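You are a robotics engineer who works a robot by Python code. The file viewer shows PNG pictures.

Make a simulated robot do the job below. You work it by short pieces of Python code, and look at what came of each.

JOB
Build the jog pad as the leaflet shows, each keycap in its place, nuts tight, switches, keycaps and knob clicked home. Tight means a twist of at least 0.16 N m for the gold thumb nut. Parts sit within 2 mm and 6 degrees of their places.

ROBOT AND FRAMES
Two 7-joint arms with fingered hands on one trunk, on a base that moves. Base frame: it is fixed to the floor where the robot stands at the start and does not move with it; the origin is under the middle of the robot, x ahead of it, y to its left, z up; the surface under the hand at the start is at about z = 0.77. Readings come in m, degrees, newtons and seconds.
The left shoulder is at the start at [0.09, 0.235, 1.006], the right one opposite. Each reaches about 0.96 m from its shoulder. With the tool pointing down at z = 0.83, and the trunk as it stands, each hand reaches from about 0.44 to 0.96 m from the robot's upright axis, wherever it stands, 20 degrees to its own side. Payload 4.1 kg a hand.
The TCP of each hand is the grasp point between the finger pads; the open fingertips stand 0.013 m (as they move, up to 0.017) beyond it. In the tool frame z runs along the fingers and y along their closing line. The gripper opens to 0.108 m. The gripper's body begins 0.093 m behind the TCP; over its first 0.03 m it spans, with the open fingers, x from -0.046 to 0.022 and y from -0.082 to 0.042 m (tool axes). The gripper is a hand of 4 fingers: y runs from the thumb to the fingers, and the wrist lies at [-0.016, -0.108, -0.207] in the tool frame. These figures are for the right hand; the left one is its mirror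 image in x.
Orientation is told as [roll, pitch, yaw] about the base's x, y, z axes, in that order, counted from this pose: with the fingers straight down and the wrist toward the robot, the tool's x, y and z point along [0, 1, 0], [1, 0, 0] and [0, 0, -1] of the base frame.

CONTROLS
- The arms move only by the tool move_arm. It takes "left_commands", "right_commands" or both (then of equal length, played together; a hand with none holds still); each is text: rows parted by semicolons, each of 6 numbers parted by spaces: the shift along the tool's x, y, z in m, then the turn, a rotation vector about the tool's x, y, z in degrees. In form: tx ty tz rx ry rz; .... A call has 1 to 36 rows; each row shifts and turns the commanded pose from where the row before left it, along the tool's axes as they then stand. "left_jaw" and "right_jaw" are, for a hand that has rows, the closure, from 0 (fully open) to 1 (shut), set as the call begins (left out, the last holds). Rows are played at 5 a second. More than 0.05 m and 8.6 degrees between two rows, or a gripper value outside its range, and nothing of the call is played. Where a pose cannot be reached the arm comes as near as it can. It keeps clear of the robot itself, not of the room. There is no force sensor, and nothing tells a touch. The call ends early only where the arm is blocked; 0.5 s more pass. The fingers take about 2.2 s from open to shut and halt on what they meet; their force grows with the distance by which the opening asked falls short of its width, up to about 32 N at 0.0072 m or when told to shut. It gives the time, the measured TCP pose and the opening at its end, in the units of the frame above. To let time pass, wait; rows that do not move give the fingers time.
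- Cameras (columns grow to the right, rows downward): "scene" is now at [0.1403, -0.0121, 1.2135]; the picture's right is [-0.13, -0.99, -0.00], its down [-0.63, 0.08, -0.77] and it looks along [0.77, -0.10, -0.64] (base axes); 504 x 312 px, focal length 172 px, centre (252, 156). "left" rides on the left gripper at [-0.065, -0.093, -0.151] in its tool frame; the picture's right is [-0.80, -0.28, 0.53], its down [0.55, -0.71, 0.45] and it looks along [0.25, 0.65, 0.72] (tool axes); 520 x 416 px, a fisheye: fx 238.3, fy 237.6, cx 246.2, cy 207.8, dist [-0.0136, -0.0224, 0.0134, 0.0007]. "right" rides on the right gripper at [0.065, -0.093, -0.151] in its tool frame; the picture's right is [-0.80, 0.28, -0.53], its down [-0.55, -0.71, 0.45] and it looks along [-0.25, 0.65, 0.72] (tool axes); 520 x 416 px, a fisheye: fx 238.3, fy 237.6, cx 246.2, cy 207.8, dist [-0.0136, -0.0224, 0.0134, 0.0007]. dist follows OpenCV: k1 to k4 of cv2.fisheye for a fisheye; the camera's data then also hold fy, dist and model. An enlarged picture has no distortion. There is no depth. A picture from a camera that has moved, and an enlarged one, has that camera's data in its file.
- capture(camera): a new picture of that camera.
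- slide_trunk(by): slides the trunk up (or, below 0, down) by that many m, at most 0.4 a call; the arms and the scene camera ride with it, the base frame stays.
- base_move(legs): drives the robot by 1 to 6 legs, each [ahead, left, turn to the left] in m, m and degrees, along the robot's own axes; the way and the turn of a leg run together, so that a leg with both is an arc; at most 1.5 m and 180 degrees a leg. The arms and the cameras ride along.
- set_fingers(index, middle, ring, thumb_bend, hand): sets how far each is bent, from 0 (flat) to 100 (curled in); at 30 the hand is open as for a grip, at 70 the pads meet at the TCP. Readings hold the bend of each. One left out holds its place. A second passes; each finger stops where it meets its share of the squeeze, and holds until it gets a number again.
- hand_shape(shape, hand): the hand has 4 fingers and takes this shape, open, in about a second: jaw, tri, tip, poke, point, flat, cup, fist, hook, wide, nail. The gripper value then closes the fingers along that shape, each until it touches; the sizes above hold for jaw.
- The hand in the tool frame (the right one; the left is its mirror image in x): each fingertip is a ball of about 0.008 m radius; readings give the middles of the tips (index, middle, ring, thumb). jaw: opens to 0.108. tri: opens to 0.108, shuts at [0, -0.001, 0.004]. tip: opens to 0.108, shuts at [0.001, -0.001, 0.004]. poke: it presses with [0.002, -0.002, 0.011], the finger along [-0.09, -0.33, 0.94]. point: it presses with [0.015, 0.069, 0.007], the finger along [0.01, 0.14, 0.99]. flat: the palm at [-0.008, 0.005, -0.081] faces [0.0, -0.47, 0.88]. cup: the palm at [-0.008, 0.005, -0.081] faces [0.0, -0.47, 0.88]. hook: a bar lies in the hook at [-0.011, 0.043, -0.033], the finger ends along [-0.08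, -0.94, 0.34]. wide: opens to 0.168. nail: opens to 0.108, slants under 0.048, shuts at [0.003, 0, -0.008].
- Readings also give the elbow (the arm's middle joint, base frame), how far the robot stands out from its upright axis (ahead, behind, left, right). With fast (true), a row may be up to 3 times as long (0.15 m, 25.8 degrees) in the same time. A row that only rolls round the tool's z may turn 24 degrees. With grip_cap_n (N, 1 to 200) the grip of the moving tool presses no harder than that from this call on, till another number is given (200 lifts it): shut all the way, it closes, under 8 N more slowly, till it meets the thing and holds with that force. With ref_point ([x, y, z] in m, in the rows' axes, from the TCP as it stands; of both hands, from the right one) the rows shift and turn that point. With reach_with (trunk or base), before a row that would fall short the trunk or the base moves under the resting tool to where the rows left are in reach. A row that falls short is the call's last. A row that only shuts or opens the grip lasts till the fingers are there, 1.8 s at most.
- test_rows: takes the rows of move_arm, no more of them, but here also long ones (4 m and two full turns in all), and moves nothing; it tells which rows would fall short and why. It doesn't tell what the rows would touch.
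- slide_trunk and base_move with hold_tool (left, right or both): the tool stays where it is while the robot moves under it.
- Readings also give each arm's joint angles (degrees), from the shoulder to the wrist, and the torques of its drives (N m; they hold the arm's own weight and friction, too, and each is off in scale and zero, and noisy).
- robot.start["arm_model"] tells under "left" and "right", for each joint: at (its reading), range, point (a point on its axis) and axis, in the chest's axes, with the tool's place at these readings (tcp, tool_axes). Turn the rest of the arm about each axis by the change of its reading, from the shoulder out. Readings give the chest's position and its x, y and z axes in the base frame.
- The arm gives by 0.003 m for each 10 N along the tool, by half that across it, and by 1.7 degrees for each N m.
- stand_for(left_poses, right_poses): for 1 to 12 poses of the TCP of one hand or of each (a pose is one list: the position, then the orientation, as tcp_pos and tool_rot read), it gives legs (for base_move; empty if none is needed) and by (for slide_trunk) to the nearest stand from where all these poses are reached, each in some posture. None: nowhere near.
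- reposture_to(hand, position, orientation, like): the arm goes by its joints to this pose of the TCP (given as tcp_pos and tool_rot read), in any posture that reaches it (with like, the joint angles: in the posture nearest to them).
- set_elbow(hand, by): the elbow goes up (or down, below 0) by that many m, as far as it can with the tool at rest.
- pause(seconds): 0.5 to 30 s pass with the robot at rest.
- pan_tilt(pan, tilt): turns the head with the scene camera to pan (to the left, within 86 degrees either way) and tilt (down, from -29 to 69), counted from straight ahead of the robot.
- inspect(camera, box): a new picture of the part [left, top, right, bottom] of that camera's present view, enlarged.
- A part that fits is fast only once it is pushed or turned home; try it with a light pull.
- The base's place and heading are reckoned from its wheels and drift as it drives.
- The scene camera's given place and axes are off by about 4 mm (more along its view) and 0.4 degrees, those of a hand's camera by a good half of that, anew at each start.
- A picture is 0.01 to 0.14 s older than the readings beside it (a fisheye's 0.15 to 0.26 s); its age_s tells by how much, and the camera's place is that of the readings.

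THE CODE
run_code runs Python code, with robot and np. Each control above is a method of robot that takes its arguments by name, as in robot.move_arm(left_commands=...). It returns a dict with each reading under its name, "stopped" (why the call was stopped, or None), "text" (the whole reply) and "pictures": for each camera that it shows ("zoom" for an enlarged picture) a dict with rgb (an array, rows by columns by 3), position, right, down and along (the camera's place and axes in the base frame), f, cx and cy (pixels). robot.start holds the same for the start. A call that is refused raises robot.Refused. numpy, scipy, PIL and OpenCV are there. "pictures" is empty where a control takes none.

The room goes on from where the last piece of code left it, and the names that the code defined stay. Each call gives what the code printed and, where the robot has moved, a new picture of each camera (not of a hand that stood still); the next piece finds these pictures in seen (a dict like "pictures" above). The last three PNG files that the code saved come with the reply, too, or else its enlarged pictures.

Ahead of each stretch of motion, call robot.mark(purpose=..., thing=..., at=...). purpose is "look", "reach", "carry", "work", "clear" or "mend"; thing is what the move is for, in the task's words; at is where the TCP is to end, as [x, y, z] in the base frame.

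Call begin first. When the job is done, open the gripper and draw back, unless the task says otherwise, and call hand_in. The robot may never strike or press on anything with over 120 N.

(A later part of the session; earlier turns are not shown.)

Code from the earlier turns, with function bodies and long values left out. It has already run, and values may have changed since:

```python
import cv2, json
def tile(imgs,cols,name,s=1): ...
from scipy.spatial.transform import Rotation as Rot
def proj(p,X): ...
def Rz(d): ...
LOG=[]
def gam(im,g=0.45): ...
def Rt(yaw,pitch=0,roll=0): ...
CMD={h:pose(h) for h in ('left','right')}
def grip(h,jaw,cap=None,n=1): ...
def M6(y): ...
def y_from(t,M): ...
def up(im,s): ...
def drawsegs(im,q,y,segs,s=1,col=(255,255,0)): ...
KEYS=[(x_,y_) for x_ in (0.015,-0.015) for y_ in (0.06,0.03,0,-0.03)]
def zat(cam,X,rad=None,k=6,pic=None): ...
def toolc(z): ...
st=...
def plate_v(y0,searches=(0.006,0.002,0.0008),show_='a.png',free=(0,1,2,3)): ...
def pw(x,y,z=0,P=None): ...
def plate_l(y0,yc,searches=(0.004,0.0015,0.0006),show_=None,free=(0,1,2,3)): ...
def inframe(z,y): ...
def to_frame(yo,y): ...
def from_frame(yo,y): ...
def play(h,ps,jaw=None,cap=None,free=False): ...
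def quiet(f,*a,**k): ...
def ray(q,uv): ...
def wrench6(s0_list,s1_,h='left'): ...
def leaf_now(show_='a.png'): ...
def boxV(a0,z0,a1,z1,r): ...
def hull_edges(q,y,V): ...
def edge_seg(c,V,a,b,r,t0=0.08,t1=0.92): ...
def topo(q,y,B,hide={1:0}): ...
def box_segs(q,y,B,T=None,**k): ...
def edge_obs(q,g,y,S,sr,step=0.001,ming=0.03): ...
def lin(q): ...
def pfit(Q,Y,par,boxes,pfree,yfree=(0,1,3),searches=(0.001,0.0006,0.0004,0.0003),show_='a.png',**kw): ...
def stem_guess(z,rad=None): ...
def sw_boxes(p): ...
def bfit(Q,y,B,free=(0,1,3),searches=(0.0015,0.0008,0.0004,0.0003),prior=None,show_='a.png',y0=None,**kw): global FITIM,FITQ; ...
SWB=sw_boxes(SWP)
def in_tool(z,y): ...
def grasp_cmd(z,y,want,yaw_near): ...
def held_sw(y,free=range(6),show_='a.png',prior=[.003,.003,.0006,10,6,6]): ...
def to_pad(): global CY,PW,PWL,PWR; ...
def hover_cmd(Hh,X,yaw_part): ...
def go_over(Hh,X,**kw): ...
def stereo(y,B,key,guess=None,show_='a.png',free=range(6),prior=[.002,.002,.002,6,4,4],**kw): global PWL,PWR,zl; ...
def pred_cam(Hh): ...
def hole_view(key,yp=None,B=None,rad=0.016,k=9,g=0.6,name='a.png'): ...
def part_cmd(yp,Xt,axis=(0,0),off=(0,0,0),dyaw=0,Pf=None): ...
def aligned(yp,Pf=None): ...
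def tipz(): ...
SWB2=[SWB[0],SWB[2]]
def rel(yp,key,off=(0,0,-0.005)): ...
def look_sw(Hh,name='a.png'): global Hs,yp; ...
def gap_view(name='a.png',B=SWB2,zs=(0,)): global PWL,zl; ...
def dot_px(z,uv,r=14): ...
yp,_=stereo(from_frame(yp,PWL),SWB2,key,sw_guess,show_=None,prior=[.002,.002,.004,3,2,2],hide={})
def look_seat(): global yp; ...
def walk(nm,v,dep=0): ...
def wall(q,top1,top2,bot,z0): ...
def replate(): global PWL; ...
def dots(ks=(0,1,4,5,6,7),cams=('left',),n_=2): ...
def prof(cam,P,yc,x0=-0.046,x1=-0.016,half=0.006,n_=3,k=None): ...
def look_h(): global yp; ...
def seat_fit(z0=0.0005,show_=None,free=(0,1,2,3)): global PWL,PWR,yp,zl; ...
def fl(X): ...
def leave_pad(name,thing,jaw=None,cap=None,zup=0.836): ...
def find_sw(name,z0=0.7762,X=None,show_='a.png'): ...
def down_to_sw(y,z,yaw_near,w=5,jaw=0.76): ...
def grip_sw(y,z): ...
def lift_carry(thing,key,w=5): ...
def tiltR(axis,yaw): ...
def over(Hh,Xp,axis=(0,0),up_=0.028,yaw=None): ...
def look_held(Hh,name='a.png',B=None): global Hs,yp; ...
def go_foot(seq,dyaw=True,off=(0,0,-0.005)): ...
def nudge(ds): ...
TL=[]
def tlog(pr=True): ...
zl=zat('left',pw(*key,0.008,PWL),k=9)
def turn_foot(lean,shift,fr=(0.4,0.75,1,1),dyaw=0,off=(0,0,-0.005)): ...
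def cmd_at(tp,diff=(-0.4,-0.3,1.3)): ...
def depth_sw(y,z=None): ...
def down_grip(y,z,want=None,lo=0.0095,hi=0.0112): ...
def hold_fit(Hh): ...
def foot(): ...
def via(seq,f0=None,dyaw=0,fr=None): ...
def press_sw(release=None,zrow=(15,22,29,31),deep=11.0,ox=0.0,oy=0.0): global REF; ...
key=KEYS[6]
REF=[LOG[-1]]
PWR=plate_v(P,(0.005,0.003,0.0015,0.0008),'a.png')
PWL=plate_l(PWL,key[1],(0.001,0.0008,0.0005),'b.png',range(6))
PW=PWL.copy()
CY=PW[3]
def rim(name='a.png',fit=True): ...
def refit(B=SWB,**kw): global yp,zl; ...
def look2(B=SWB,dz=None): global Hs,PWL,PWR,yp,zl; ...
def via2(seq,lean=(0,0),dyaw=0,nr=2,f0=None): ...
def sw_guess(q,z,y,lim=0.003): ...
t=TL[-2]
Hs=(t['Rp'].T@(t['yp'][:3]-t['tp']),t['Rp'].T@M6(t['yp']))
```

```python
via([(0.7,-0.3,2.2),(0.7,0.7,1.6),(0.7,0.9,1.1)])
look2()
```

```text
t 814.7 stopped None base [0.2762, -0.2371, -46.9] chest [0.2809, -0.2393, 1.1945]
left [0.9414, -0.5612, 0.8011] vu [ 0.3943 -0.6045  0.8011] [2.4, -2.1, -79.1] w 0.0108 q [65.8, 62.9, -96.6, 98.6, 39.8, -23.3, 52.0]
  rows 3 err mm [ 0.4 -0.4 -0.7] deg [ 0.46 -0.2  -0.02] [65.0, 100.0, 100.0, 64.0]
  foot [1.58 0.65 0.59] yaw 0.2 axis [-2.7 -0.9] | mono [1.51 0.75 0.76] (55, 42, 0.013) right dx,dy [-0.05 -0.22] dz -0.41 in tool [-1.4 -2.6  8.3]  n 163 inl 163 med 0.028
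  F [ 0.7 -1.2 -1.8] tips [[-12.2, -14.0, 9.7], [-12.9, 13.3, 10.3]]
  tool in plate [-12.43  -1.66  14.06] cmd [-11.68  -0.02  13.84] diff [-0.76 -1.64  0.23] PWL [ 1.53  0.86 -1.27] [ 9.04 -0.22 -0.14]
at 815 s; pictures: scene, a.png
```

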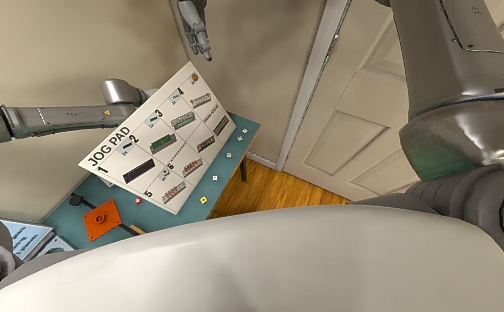

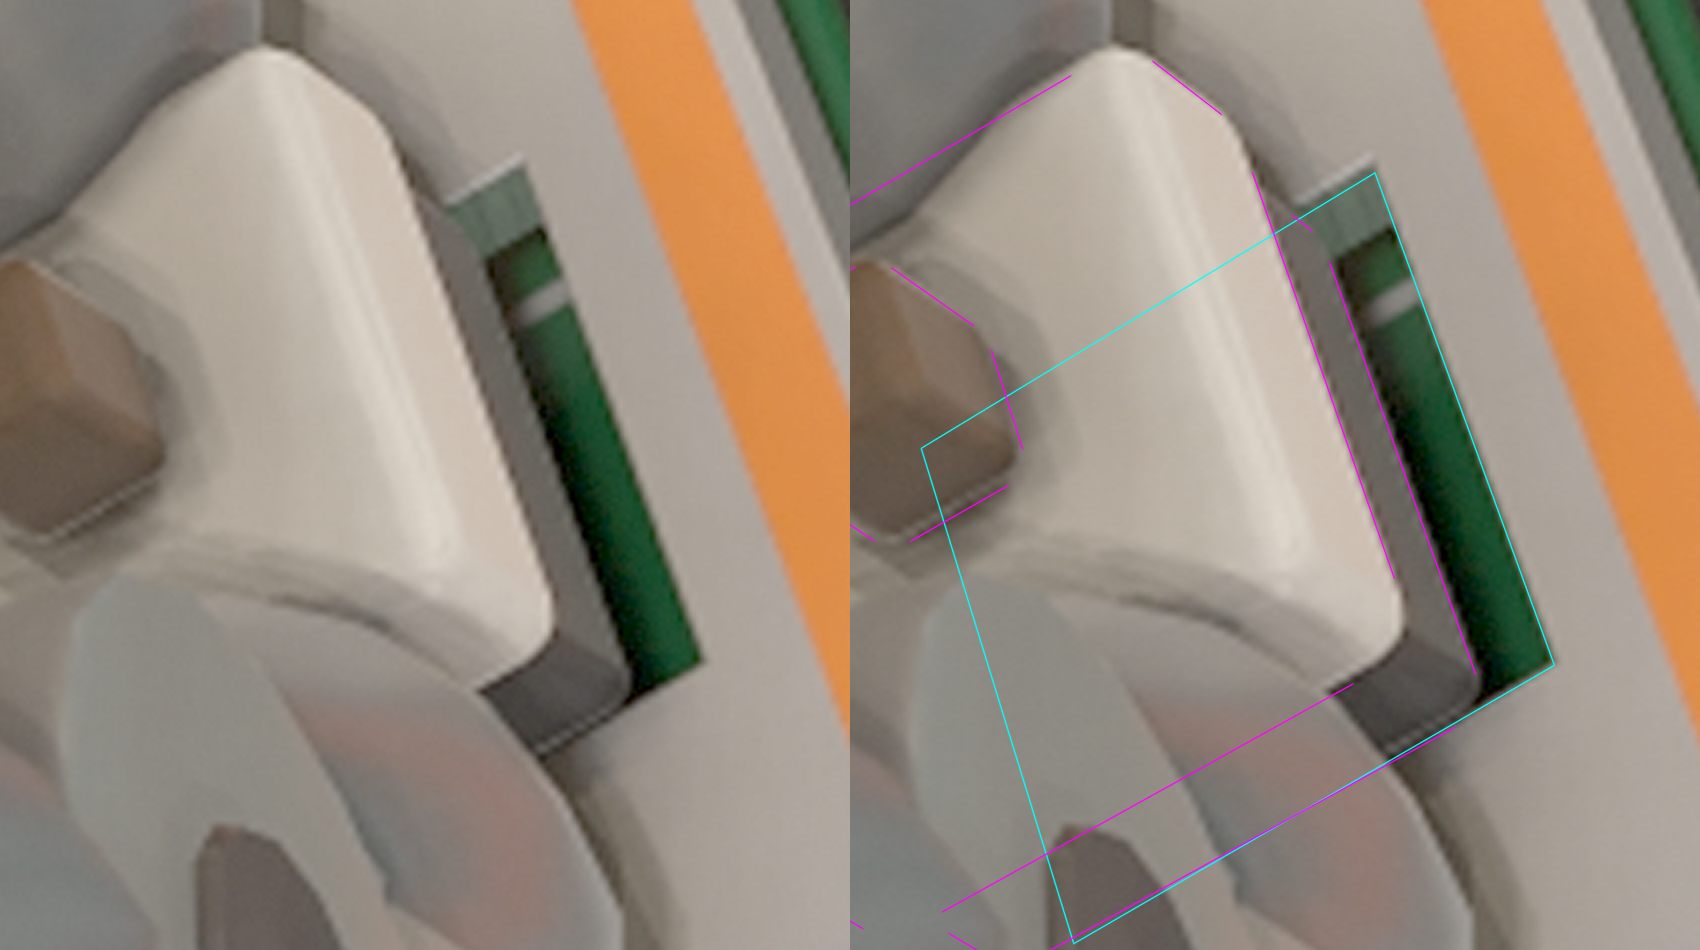

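```python
via([(1.3,0.6,-0.2),(1.0,0.5,-1.0),(0.6,0.1,-1.4),(0.1,-0.3,-1.6),(-0.4,-0.6,-1.8),(-0.8,-0.7,-2.0),(-0.4,-0.4,-2.4),(-0.1,-0.1,-2.7)],f0=(1.55,0.7,0.65))
look2()
```

```text
t 816.6 stopped None base [0.2762, -0.2371, -46.9] chest [0.2803, -0.2387, 1.1946]
left [0.9388, -0.5629, 0.8005] vu [ 0.3916 -0.606   0.8005] [2.3, -2.3, -79.2] w 0.0109 q [65.7, 62.6, -96.5, 98.5, 39.8, -23.4, 51.9]
  rows 8 err mm [-0.7 -1.1  2. ] deg [ 0.25 -0.14 -0.12] [65.0, 100.0, 100.0, 64.0]
  foot [ 0.07 -0.21 -0.92] yaw 0.2 axis [-2.3 -0.2] | mono [ 0.02 -0.15 -0.82] (56, 39, 0.028) right dx,dy [ 0.64 -0.14] dz -0.27 in tool [-1.6 -2.4  8.9]  n 158 inl 158 med 0.024
  F [-0.2  1.8  6.8] tips [[-13.5, -14.7, 8.8], [-14.2, 12.7, 9.5]]
  tool in plate [-13.75  -2.31  13.15] cmd [-13.33  -0.82  10.49] diff [-0.43 -1.49  2.67] PWL [ 0.5   0.13 -1.21] [ 9.06 -0.27 -0.21]
at 817 s; pictures: scene, a.png
```

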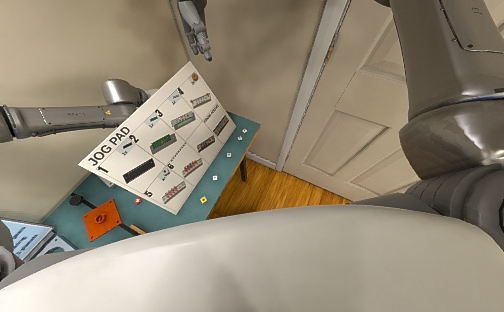

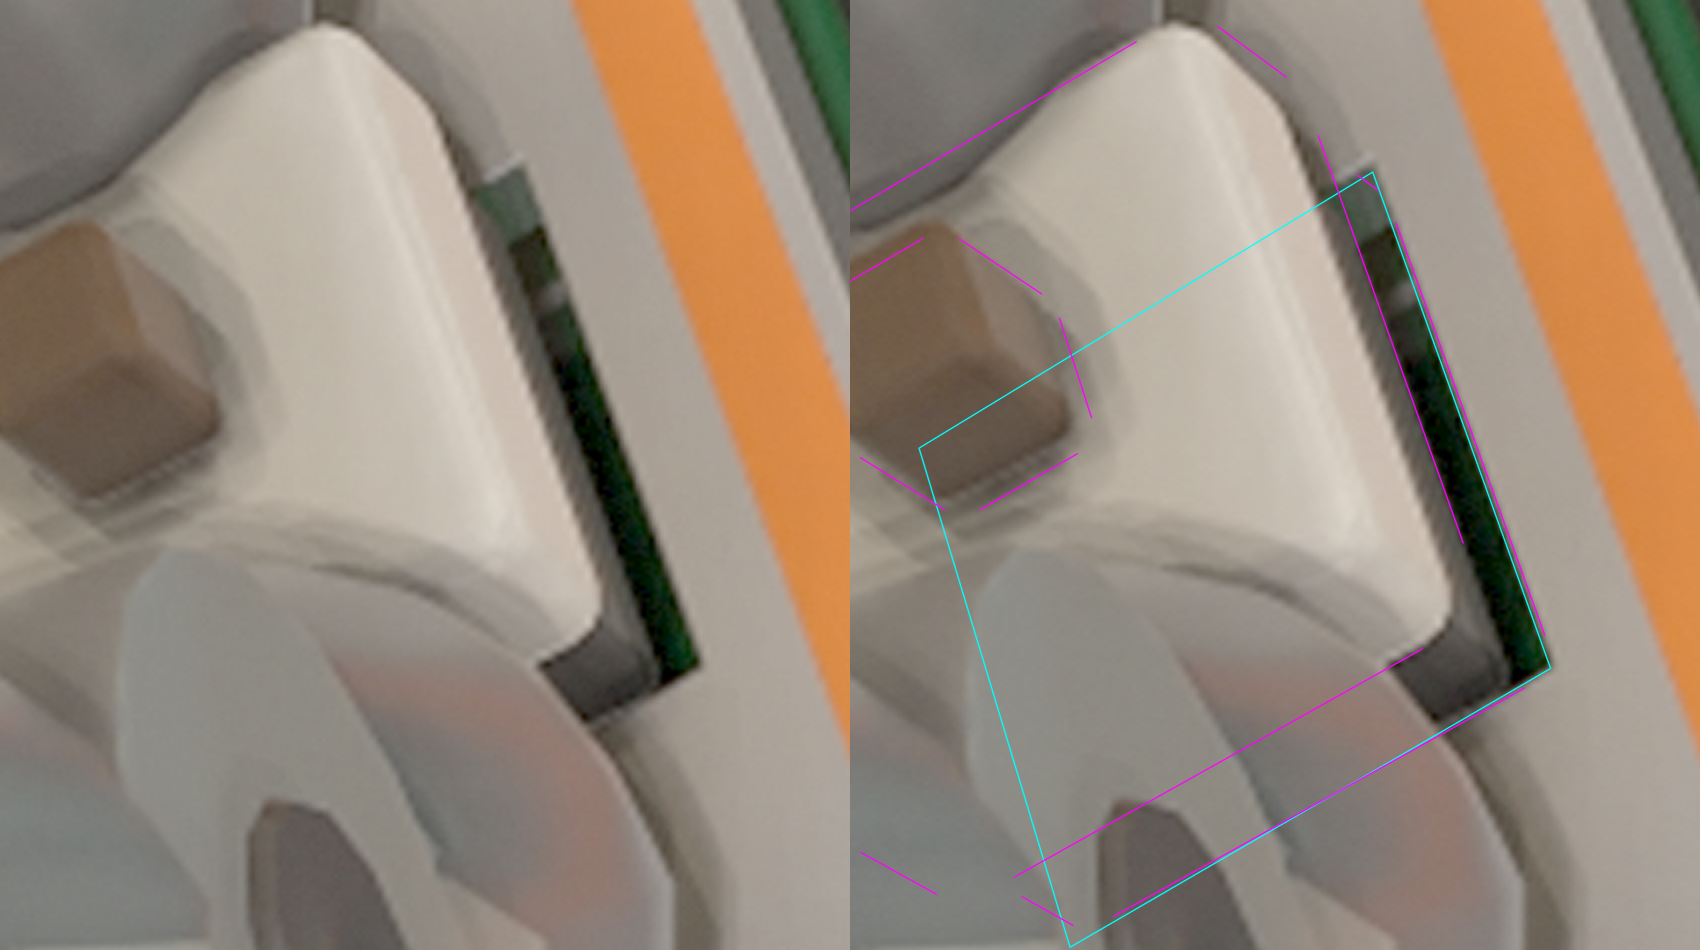

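```python
def refit2(leans=((-2.5,0),(-6,0),(-9,0),(-6,-3)),B=SWB,dzs=(0,)):
    global yp,zl,Hs
    zl=zat('left',pw(*key,0.007,PWL),k=9);q=inframe(zl,PWL);best=None
    for ln in leans:
        y=y_from(yp[:3],tiltR(ln,0)@Rz((yp[3]+45)%90-45));y=sw_guess(q,zl,y)
        y=quiet(bfit,[q],y,B,free=range(6),prior=[.002,.002,.001,5,8,8],searches=(0.001,0.0007,0.0005,0.0004,0.0003),show_=None)[0]
        print(np.round((y[:3]+M6(y)@[0,0,-0.005]-[*key,0])*1000,2),np.round(y[3],1),np.round(np.degrees(M6(y)[:2,2]),1),FITQ)
        if best is None or FITQ[1]>best[0]: best=(FITQ[1],y)
    yp=best[1];P_,M,_=in_tool(zl,from_frame(yp,PWL));Hs=(P_,M);TL[-1]['yp']=yp.copy();print('in tool',np.round(P_*1000,1))
refit2();rim()
```

```text
[-1.96  2.76  3.4 ] 0.7 [ 3.6 -1.8] (62, 47, 0.025)
[ 1.17  0.77 -0.07] 1.0 [-7.7 -3.8] (55, 42, 0.029)
[ 1.16  0.8  -0.04] 1.0 [-7.7 -3.8] (55, 42, 0.03)
[ 1.17  0.77 -0.07] 1.0 [-7.7 -3.8] (55, 42, 0.029)
in tool [-2.9 -5.1  4.5]
at 817 s; pictures: a.png
```

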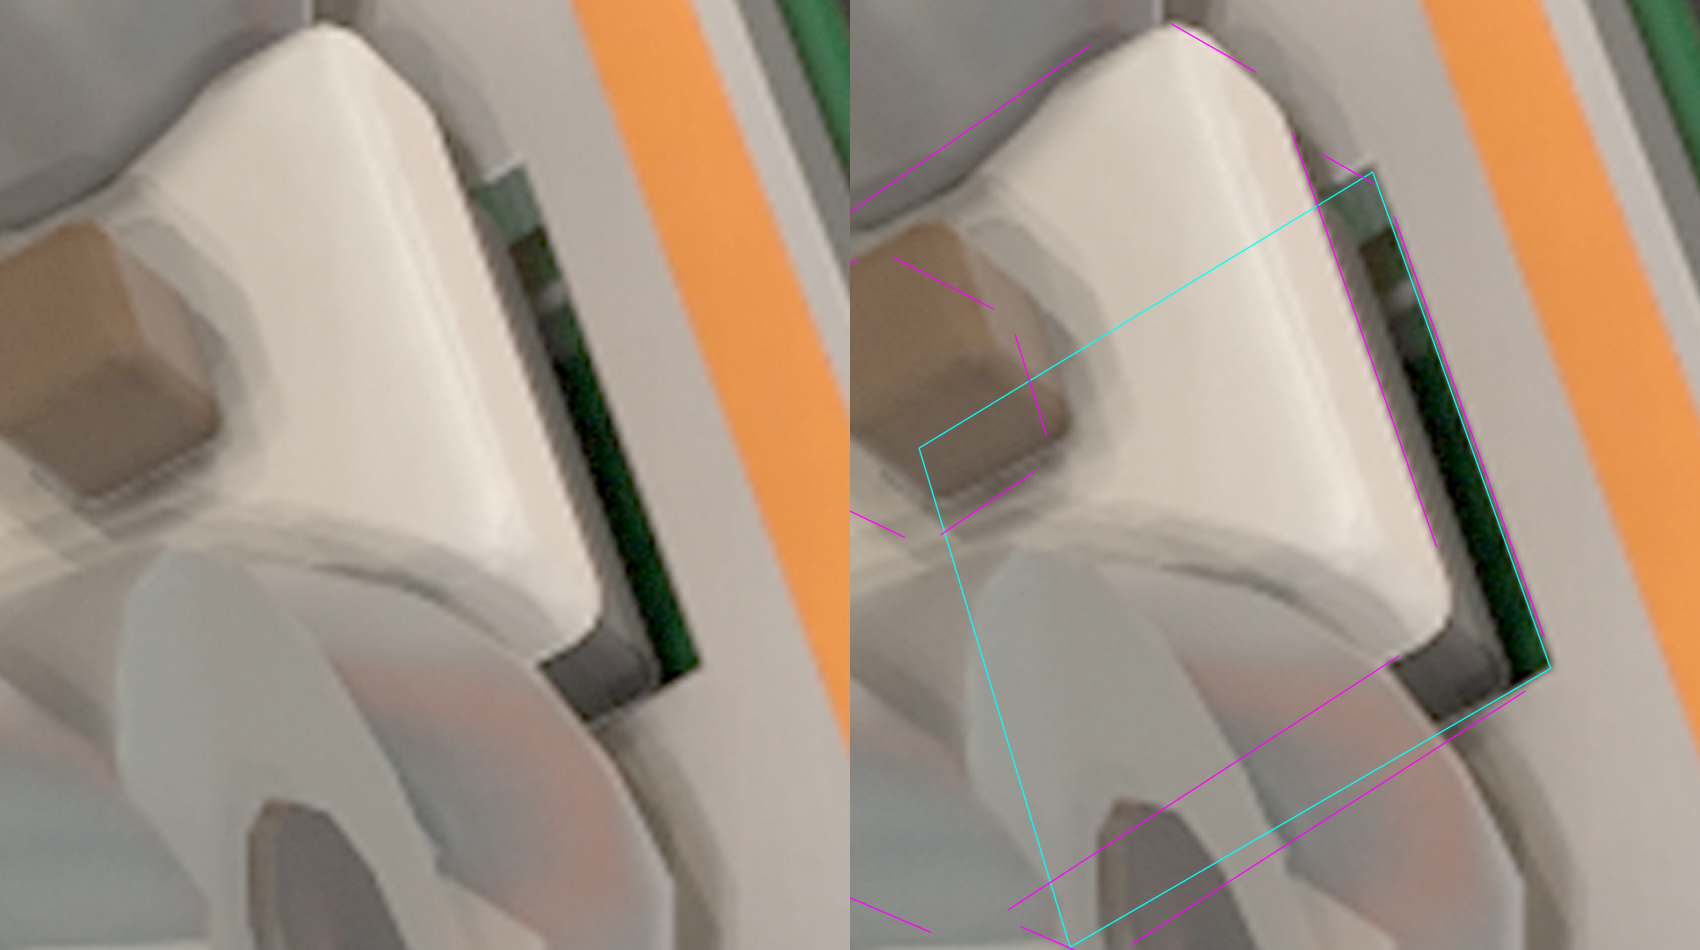

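```python
y=y_from(yp[:3]*0+[key[0]+0.0005,key[1]+0.0004,0.0048],tiltR((-7.7,-3.8),0)@Rz(1.0));q=inframe(zl,PWL)
y=quiet(bfit,[q],sw_guess(q,zl,y),SWB,free=range(6),prior=[.002,.002,.0003,5,4,4],searches=(0.0007,0.0005,0.0004,0.0003),show_=None)[0];print(np.round(y,5),FITQ);a1=FITIM[0]
zr=zat('right',pw(*y[:3],PWR),k=12);qr=inframe(zr,PWR);yr=quiet(bfit,[qr],y,SWB2,free=(0,1),searches=(0.001,0.0006,0.0004),show_=None,hide={})[0];print(np.round((yr-y)[:2]*1000,2),FITQ);a2=FITIM[0]
print(np.round((y[:3]+M6(y)@[0,0,-0.005]-[*key,0])*1000,2));yp=y;TL[-1]['yp']=y.copy();P_,M,_=in_tool(zl,from_frame(yp,PWL));Hs=(P_,M);print(np.round(P_*1000,1))
tile([a1,a2],2,'a.png',0.9)
```

```text
[-0.0145  0.0005  0.0049  1.0276 -7.8073  3.7157] (55, 42, 0.027)
[ 0.01 -0.24] (37, 28, 0.07)
[ 1.16  0.8  -0.04]
[-1.  -3.1  8.1]
at 817 s; pictures: a.png
```

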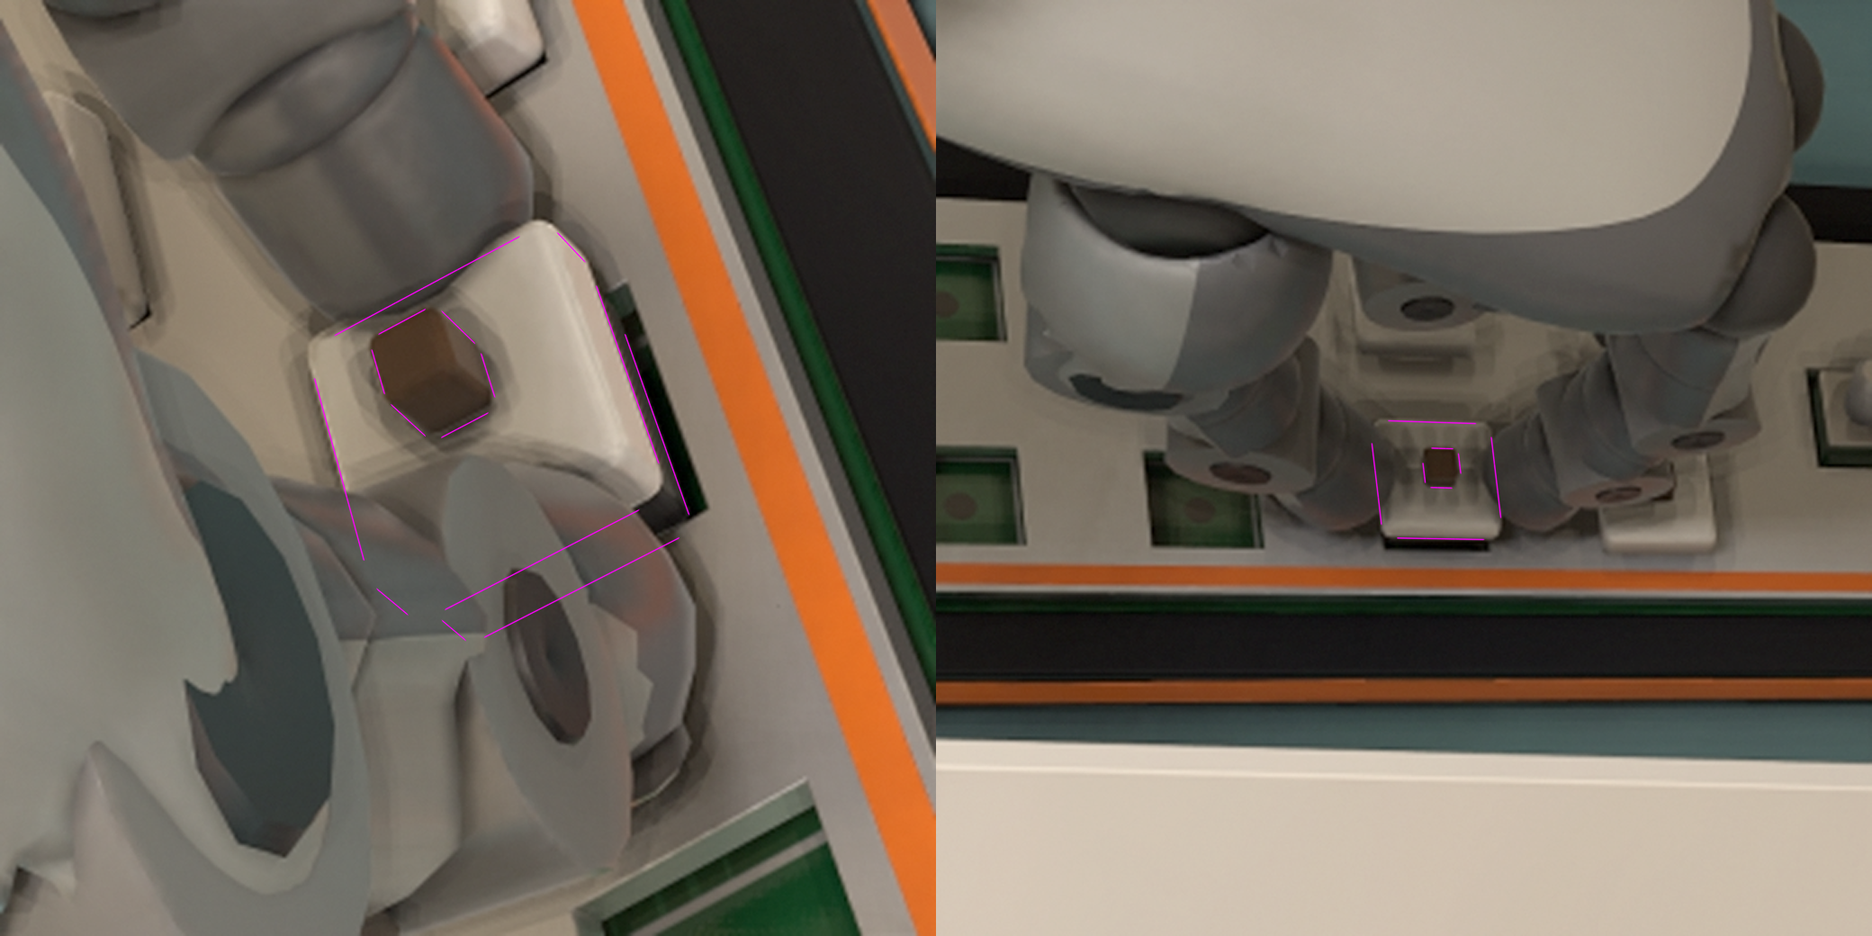

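```python
nudge([(-0.4,0,0.9),(-1.0,-0.1,1.4),(-1.6,-0.2,1.4),(-2.0,-0.3,1.3)])
look2()
```

```text
t 817.5 stopped None base [0.2762, -0.2372, -46.9] chest [0.2807, -0.2391, 1.1945]
left [0.9388, -0.5615, 0.7999] vu [ 0.3917 -0.6046  0.7999] [2.4, -2.2, -79.1] w 0.0109 q [65.5, 62.7, -96.2, 98.8, 39.4, -23.7, 52.2]
  rows 4 err mm [1.2 0.9 0.1] deg [ 0.37 -0.21 -0.02] [65.0, 100.0, 100.0, 64.0]
  foot [-0.32  0.29 -0.01] yaw 1.0 axis [-5.4 -2.3] | mono [-0.42  0.42  0.19] (65, 52, 0.022) right dx,dy [-0.02 -0.27] dz -0.51 in tool [-1.1 -2.7  8.1]  n 151 inl 151 med 0.025
  F [-1.  -1.6  0.3] tips [[-14.6, -14.6, 8.8], [-15.4, 12.7, 9.5]]
  tool in plate [-14.89  -2.28  13.21] cmd [-15.33  -1.11  11.78] diff [ 0.45 -1.17  1.44] PWL [-0.09  0.82 -0.59] [ 9.   -0.34 -0.19]
at 818 s; pictures: scene, a.png
```

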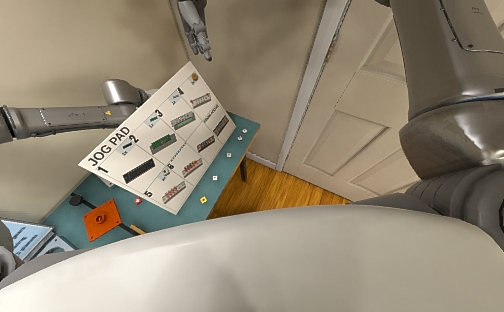

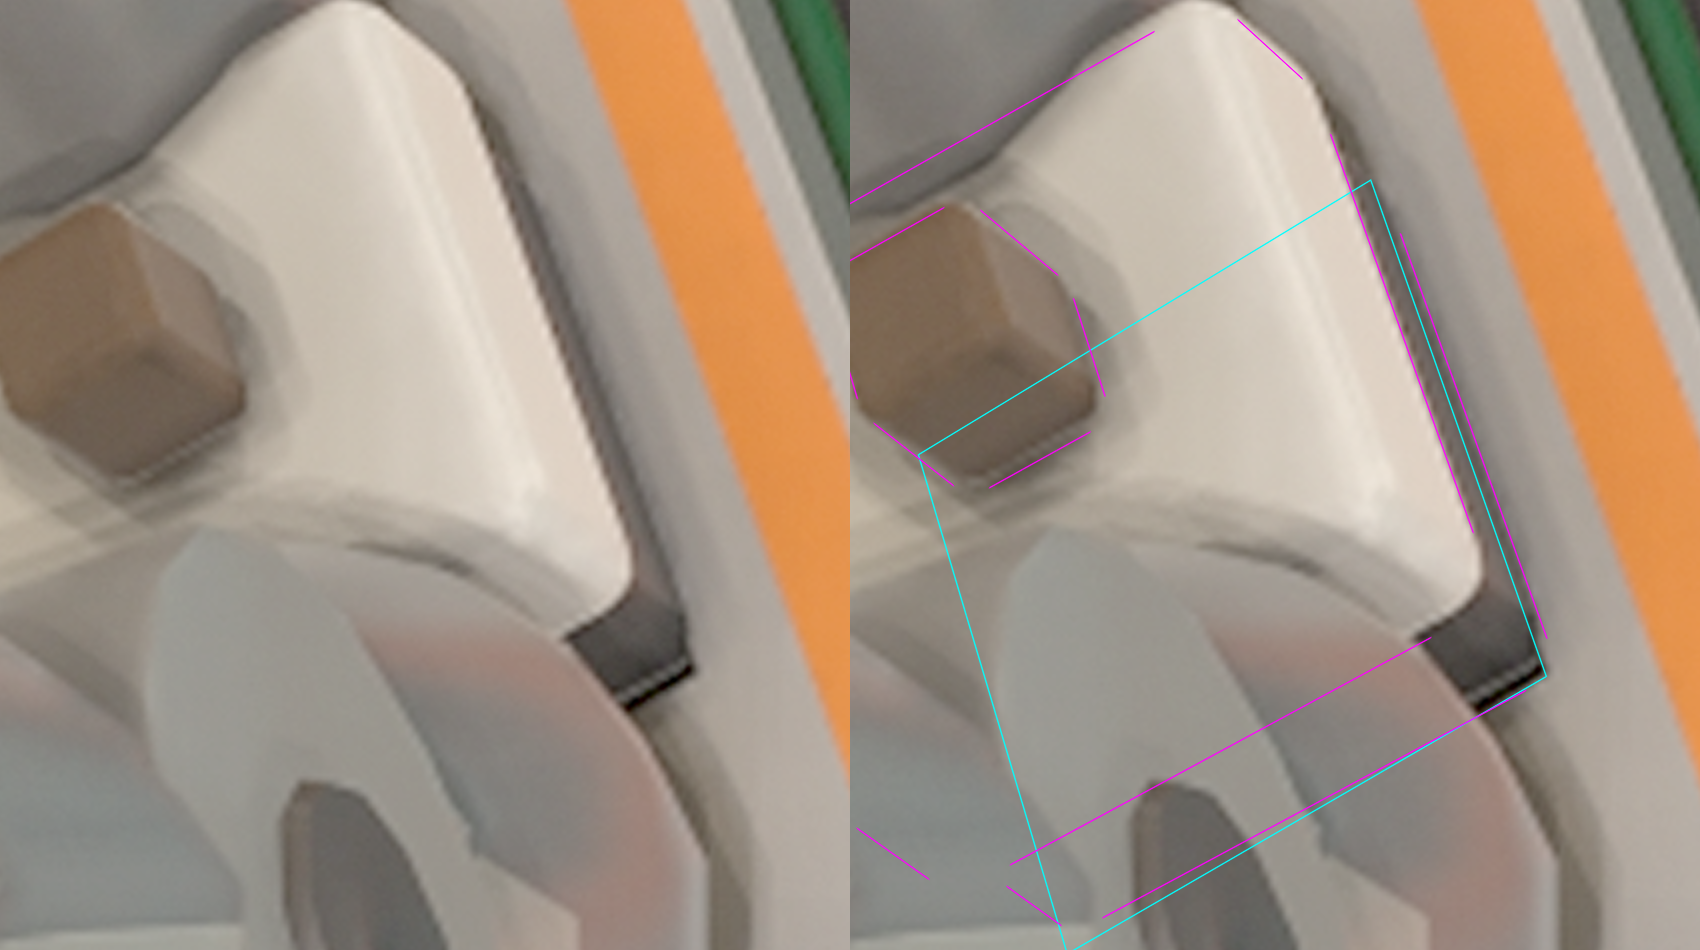

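```python
grip('left',0.84,5)
def look_in():
    global yp,zl,PWL,PWR
    P=PWL.copy();PWL=quiet(plate_l,P,key[1],(0.003,0.0015,0.0008,0.0005),None,range(6))[0];zl=zat('left',pw(*key,0.005,PWL),k=9);q=inframe(zl,PWL);best=None
    for z0 in (0.002,0.0035):
        y=sw_guess(q,zl,np.array([*key,z0,0,0,0]));y=quiet(bfit,[q],y,SWB2,free=range(6),prior=[.002,.002,.002,3,5,5],searches=(0.001,0.0006,0.0004),show_=None,hide={})[0]
        a=q['position']-y[:3];a/=a[2];F_=y[:3]+M6(y)@[0,0,-y[2]];y[:3]+=a*((np.array(key)-F_[:2])@a[:2])/(a[:2]@a[:2])
        if best is None or FITQ[1]>best[0]: best=(FITQ[1],y,FITQ)
    yp=best[1];print('  in hole',np.round((yp[:3]-[*key,0])*1000,2),'yaw %.1f'%yp[3],'axis',np.round(np.degrees(M6(yp)[:2,2]),1),best[2],'tips',tipz().tolist());tlog();hole_view(key,yp,SWB2)
look_in()
```

```text
t 818.8 stopped None base [0.2762, -0.2371, -46.9] chest [0.2806, -0.2389, 1.1946]
left [0.9369, -0.5627, 0.7989] vu [ 0.3897 -0.6056  0.7989] [2.3, -2.3, -79.1] w 0.0196 q [65.3, 62.6, -96.1, 98.9, 39.2, -23.8, 52.4]
   [65.0, 100.0, 100.0, 61.0] [[-0.0009, 0.0138, 0.0038], [0.0094, -0.0033, -0.0624], [0.0265, -0.005, -0.0694], [0.0, -0.0185, 0.0021]]
  in hole [-1.12  0.02  5.18] yaw -0.6 axis [-10.5   1. ] (58, 53, 0.013) tips [[-16.2, -16.3, 9.8], [-16.4, 16.1, 10.4]]
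  tool in plate [-15.91  -2.32  13.14] cmd [-15.33  -1.11  11.78] diff [-0.58 -1.21  1.37] PWL [ 0.64  1.   -1.23] [ 9.07 -0.22 -0.19]
at 819 s; pictures: scene, left, a.png
```

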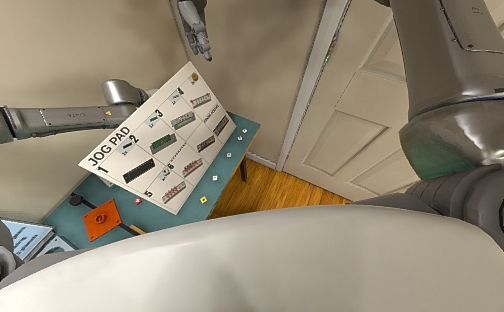

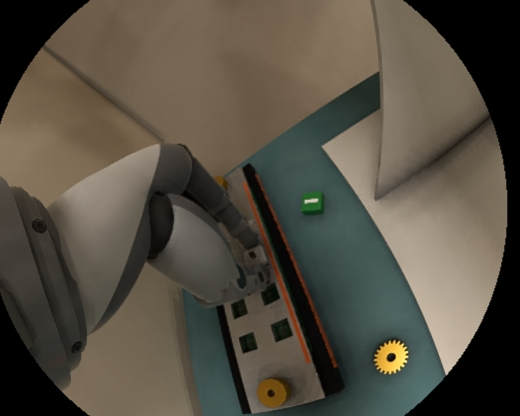

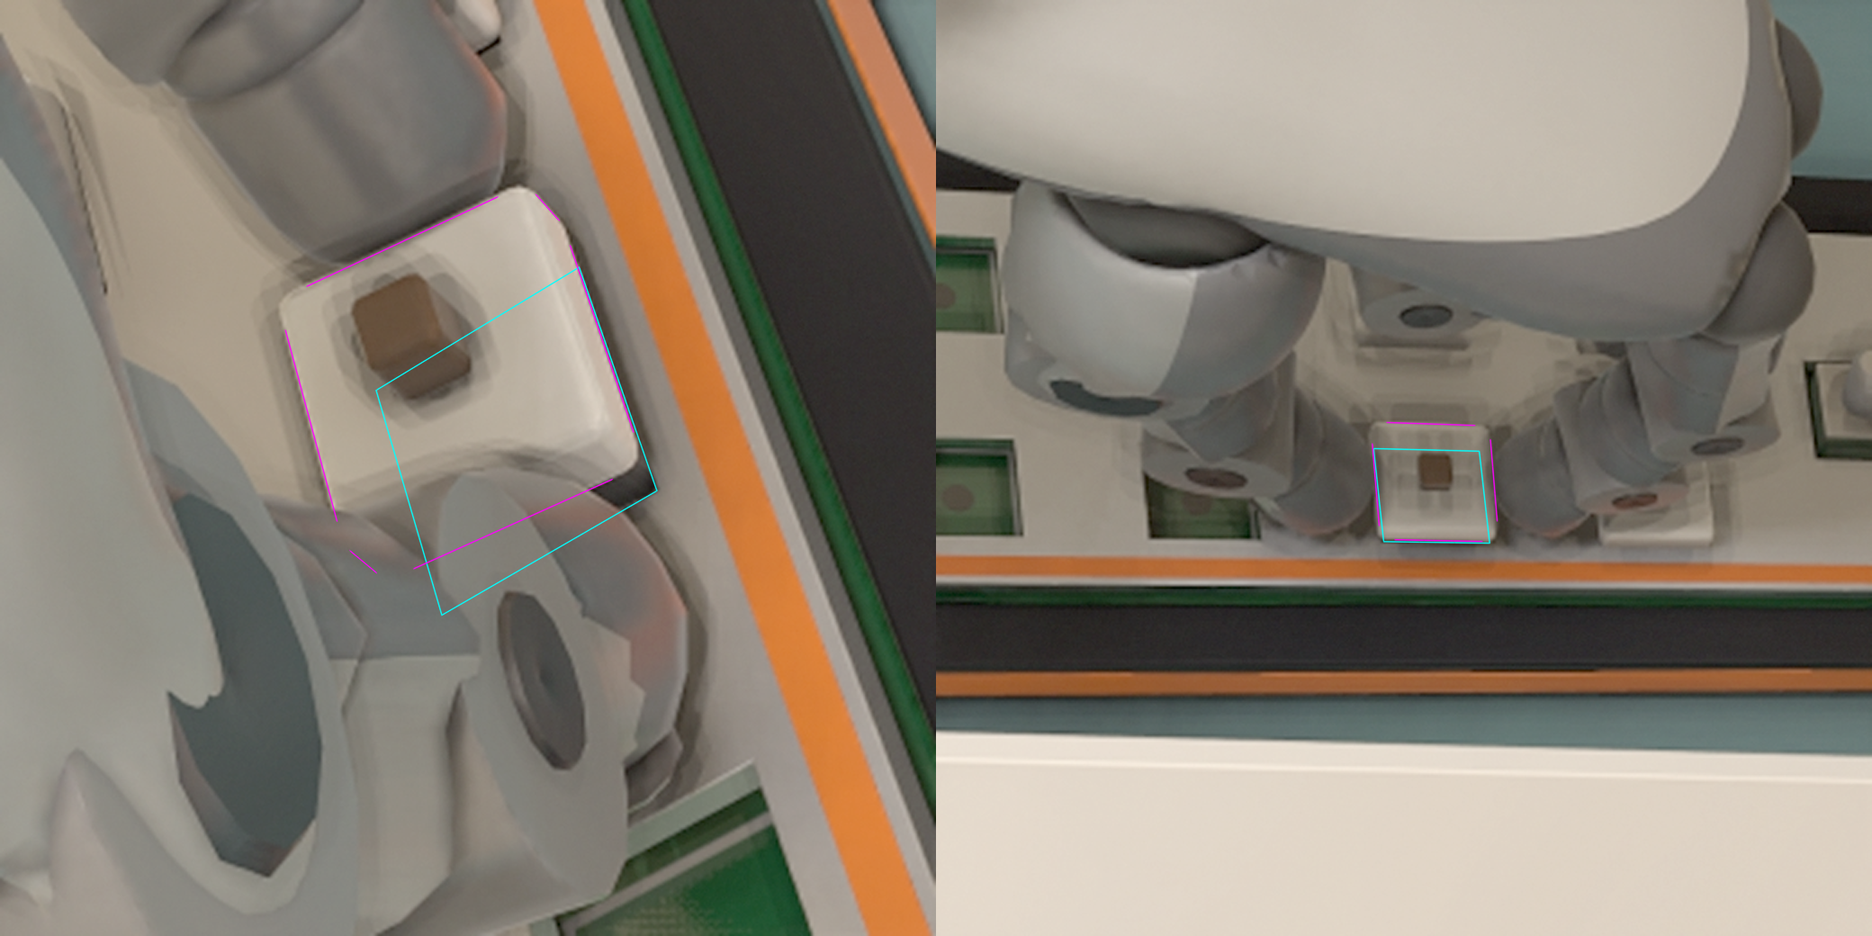

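```python
p0,R0=CMD['left'];play('left',[(p0+Rz(CY)@np.array(d)/1000,R0) for d in ((0.5,0,0),(0.9,0,0))],jaw=0.79,cap=5)
print(st['left_fingertips']);look_in()
```

```text
t 819.7 stopped None base [0.2761, -0.2371, -46.9] chest [0.2808, -0.2383, 1.1945]
left [0.9378, -0.5611, 0.8007] vu [ 0.3908 -0.6041  0.8007] [2.2, -2.2, -79.3] w 0.0235 q [65.4, 62.7, -96.2, 98.9, 39.5, -23.6, 52.1]
  rows 2 err mm [-0.7  1.2  0.9] deg [ 0.33 -0.02 -0.23] [65.0, 93.0, 95.0, 62.0]
[[-0.0004, 0.0162, 0.0028], [0.0094, -0.0048, -0.0511], [0.0264, -0.0074, -0.0601], [0.0011, -0.0211, 0.004]]
  in hole [0.07 0.07 1.67] yaw -0.2 axis [-0.5  0.3] (59, 53, 0.015) tips [[-16.5, -17.5, 11.8], [-16.1, 19.7, 9.3]]
  tool in plate [-16.7   -1.25  14.  ] cmd [-14.43  -1.11  11.78] diff [-2.27 -0.13  2.22] PWL [ 0.18  0.   -2.17] [ 9.05 -0.22 -0.14]
at 820 s; pictures: scene, left, a.png
```

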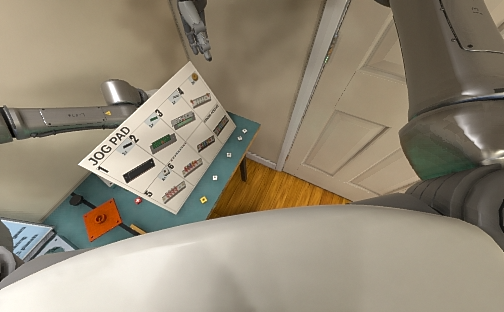

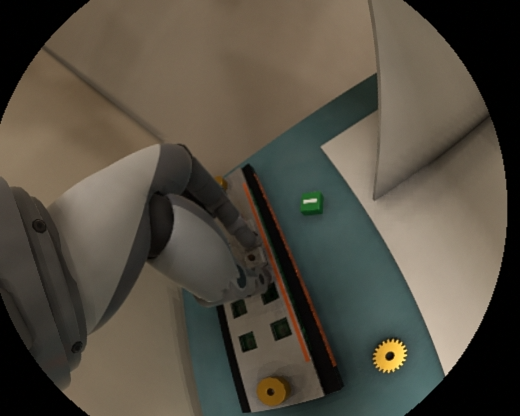

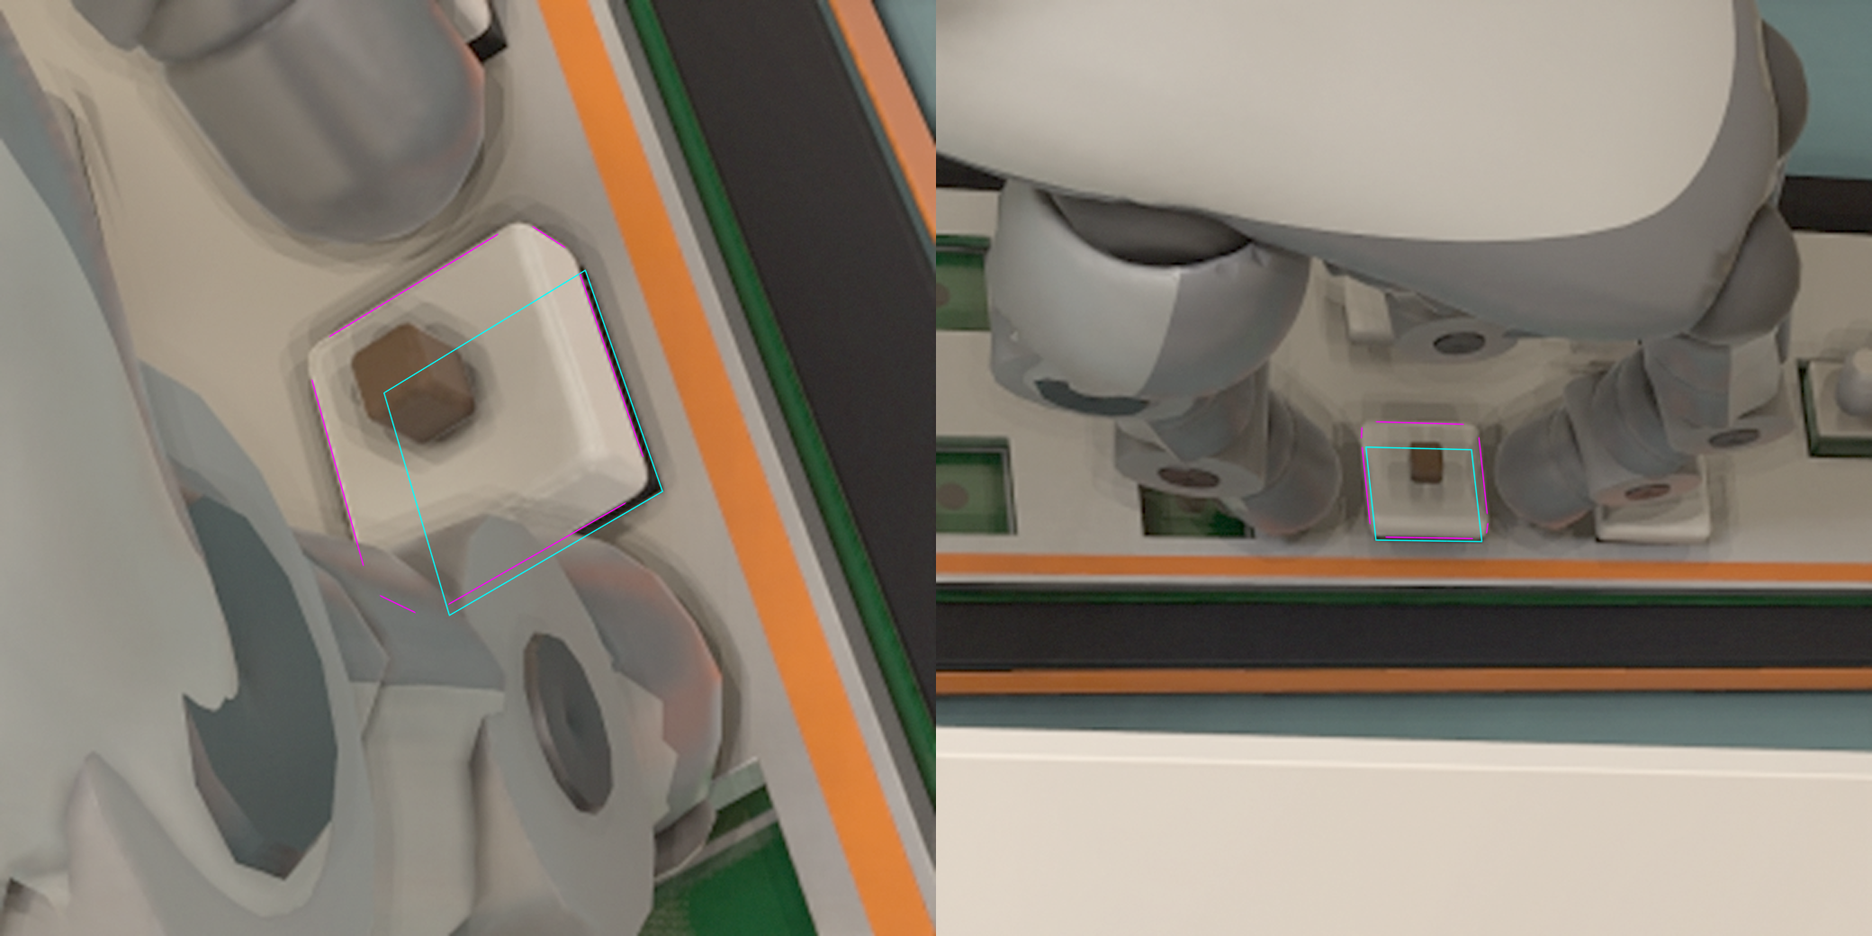

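```python
def press_sw(df,release=None,deep=11.0,first=(0,1.5,1.5)):
    """lift off the standing switch, shut the pinch, press the stem with the index tip, rise"""
    global REF
    K=np.r_[key,0]*1000;Rv=Rt(CY-90);p0,R0=CMD['left'];df=np.array(df,float);x0=Rz(CY).T@(p0-PW[:3])*1000+df-K
    robot.mark(purpose='work',thing='switch',at=fl(cmd_at(K+[2.6,2.6,deep],df)))
    if release: grip('left',release,5)
    rv=Rot.from_matrix(Rv@R0.T).as_rotvec();x1=x0+first;x1[2]=max(x1[2],15)
    play('left',[(cmd_at(K+np.r_[x1[:2]+(np.array([2.6,2.6])-x1[:2])*a,z_],df),Rot.from_rotvec(rv*b).as_matrix()@R0) for z_,a,b in ((x1[2],0,0),(max(21,x1[2]+3),0.1,0.3),(28,0.5,0.7),(31,1,1))])
    REF=[LOG[-1]]
    play('left',[(cmd_at(K+[2.6,2.6+dy,z_],df),Rv) for z_,dy in ((31,0),(30,0),(27,0),(23,0),(19,0.3),(15,0.8),(deep+1,1.2),(deep,1.3),(deep,1.3),(17,0.6),(24,0),(30,0),(33,0))],jaw=1.0,cap=200)
press_sw((-0.6,-1.2,0.8))
FILLED=[3,7,2,6]
seat_fit(show_=None);tlog()
def seats(ks,name='a.png'):
    ims=[];P=PWL
    for k in ks:
        z=zat('left',pw(KEYS[k][0]-0.002,KEYS[k][1]+0.002,0.002,P),k=9);q=inframe(z,P);a=up(gam(z['rgb'],0.6),2);y_=np.array([*KEYS[k],0.0005,-90,0,0]);drawsegs(a,q,y_,box_segs(q,y_,SWB2[:1],hide={}),2,(255,0,255));c=np.array(a.shape[:2])//2
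        ims.append(a[c[0]-300:c[0]+300,c[1]-300:c[1]+300])
    z=zat('right',pw(0,np.mean([KEYS[k][1] for k in ks]),0,PWR),k=9);a=up(gam(z['rgb'],0.7),2);c=np.array(a.shape[:2])//2;ims.append(a[c[0]-300:c[0]+300,c[1]-300:c[1]+300])
    tile(ims,3,name,1)
seats([6,7,2,3])
```

```text
t 821.0 stopped None base [0.2762, -0.2372, -46.9] chest [0.2813, -0.2385, 1.1951]
left [0.94, -0.5583, 0.8171] vu [ 0.3932 -0.6015  0.8171] [0.0, -0.2, -80.8] w 0.0241 q [72.7, 63.8, -102.7, 99.5, 51.6, -20.5, 45.3]
  rows 4 err mm [-0.3 -1.3 -1.1] deg [-0.2  -0.03  0.07] [58.0, 93.0, 95.0, 62.0]
t 824.9 stopped None base [0.2762, -0.2371, -46.9] chest [0.2821, -0.2393, 1.1927]
left [0.9408, -0.5578, 0.819] vu [ 0.3941 -0.6011  0.819 ] [0.0, -0.2, -80.8] w 0.0 q [74.3, 64.0, -104.5, 99.9, 51.6, -20.0, 46.3]
  rows 13 err mm [ 0.5 -0.8 -1.2] deg [-0.2  -0.03  0.07] [70.0, 96.0, 97.0, 70.0]
  seat [ 0.07 -0.08  0.41] [-90.1   0.    0. ] (71, 56, 0.027) tip [-14.7, -4.3, 28.9] F [0.4 0.9 0. ]
  tool in plate [-12.52   1.59  32.67] cmd [-11.8   3.8  32.2] diff [-0.72 -2.21  0.47] PWL [ 0.55  2.06 -0.15] [ 9.15 -0.29 -0.11]
at 825 s; pictures: scene, left, a.png
```

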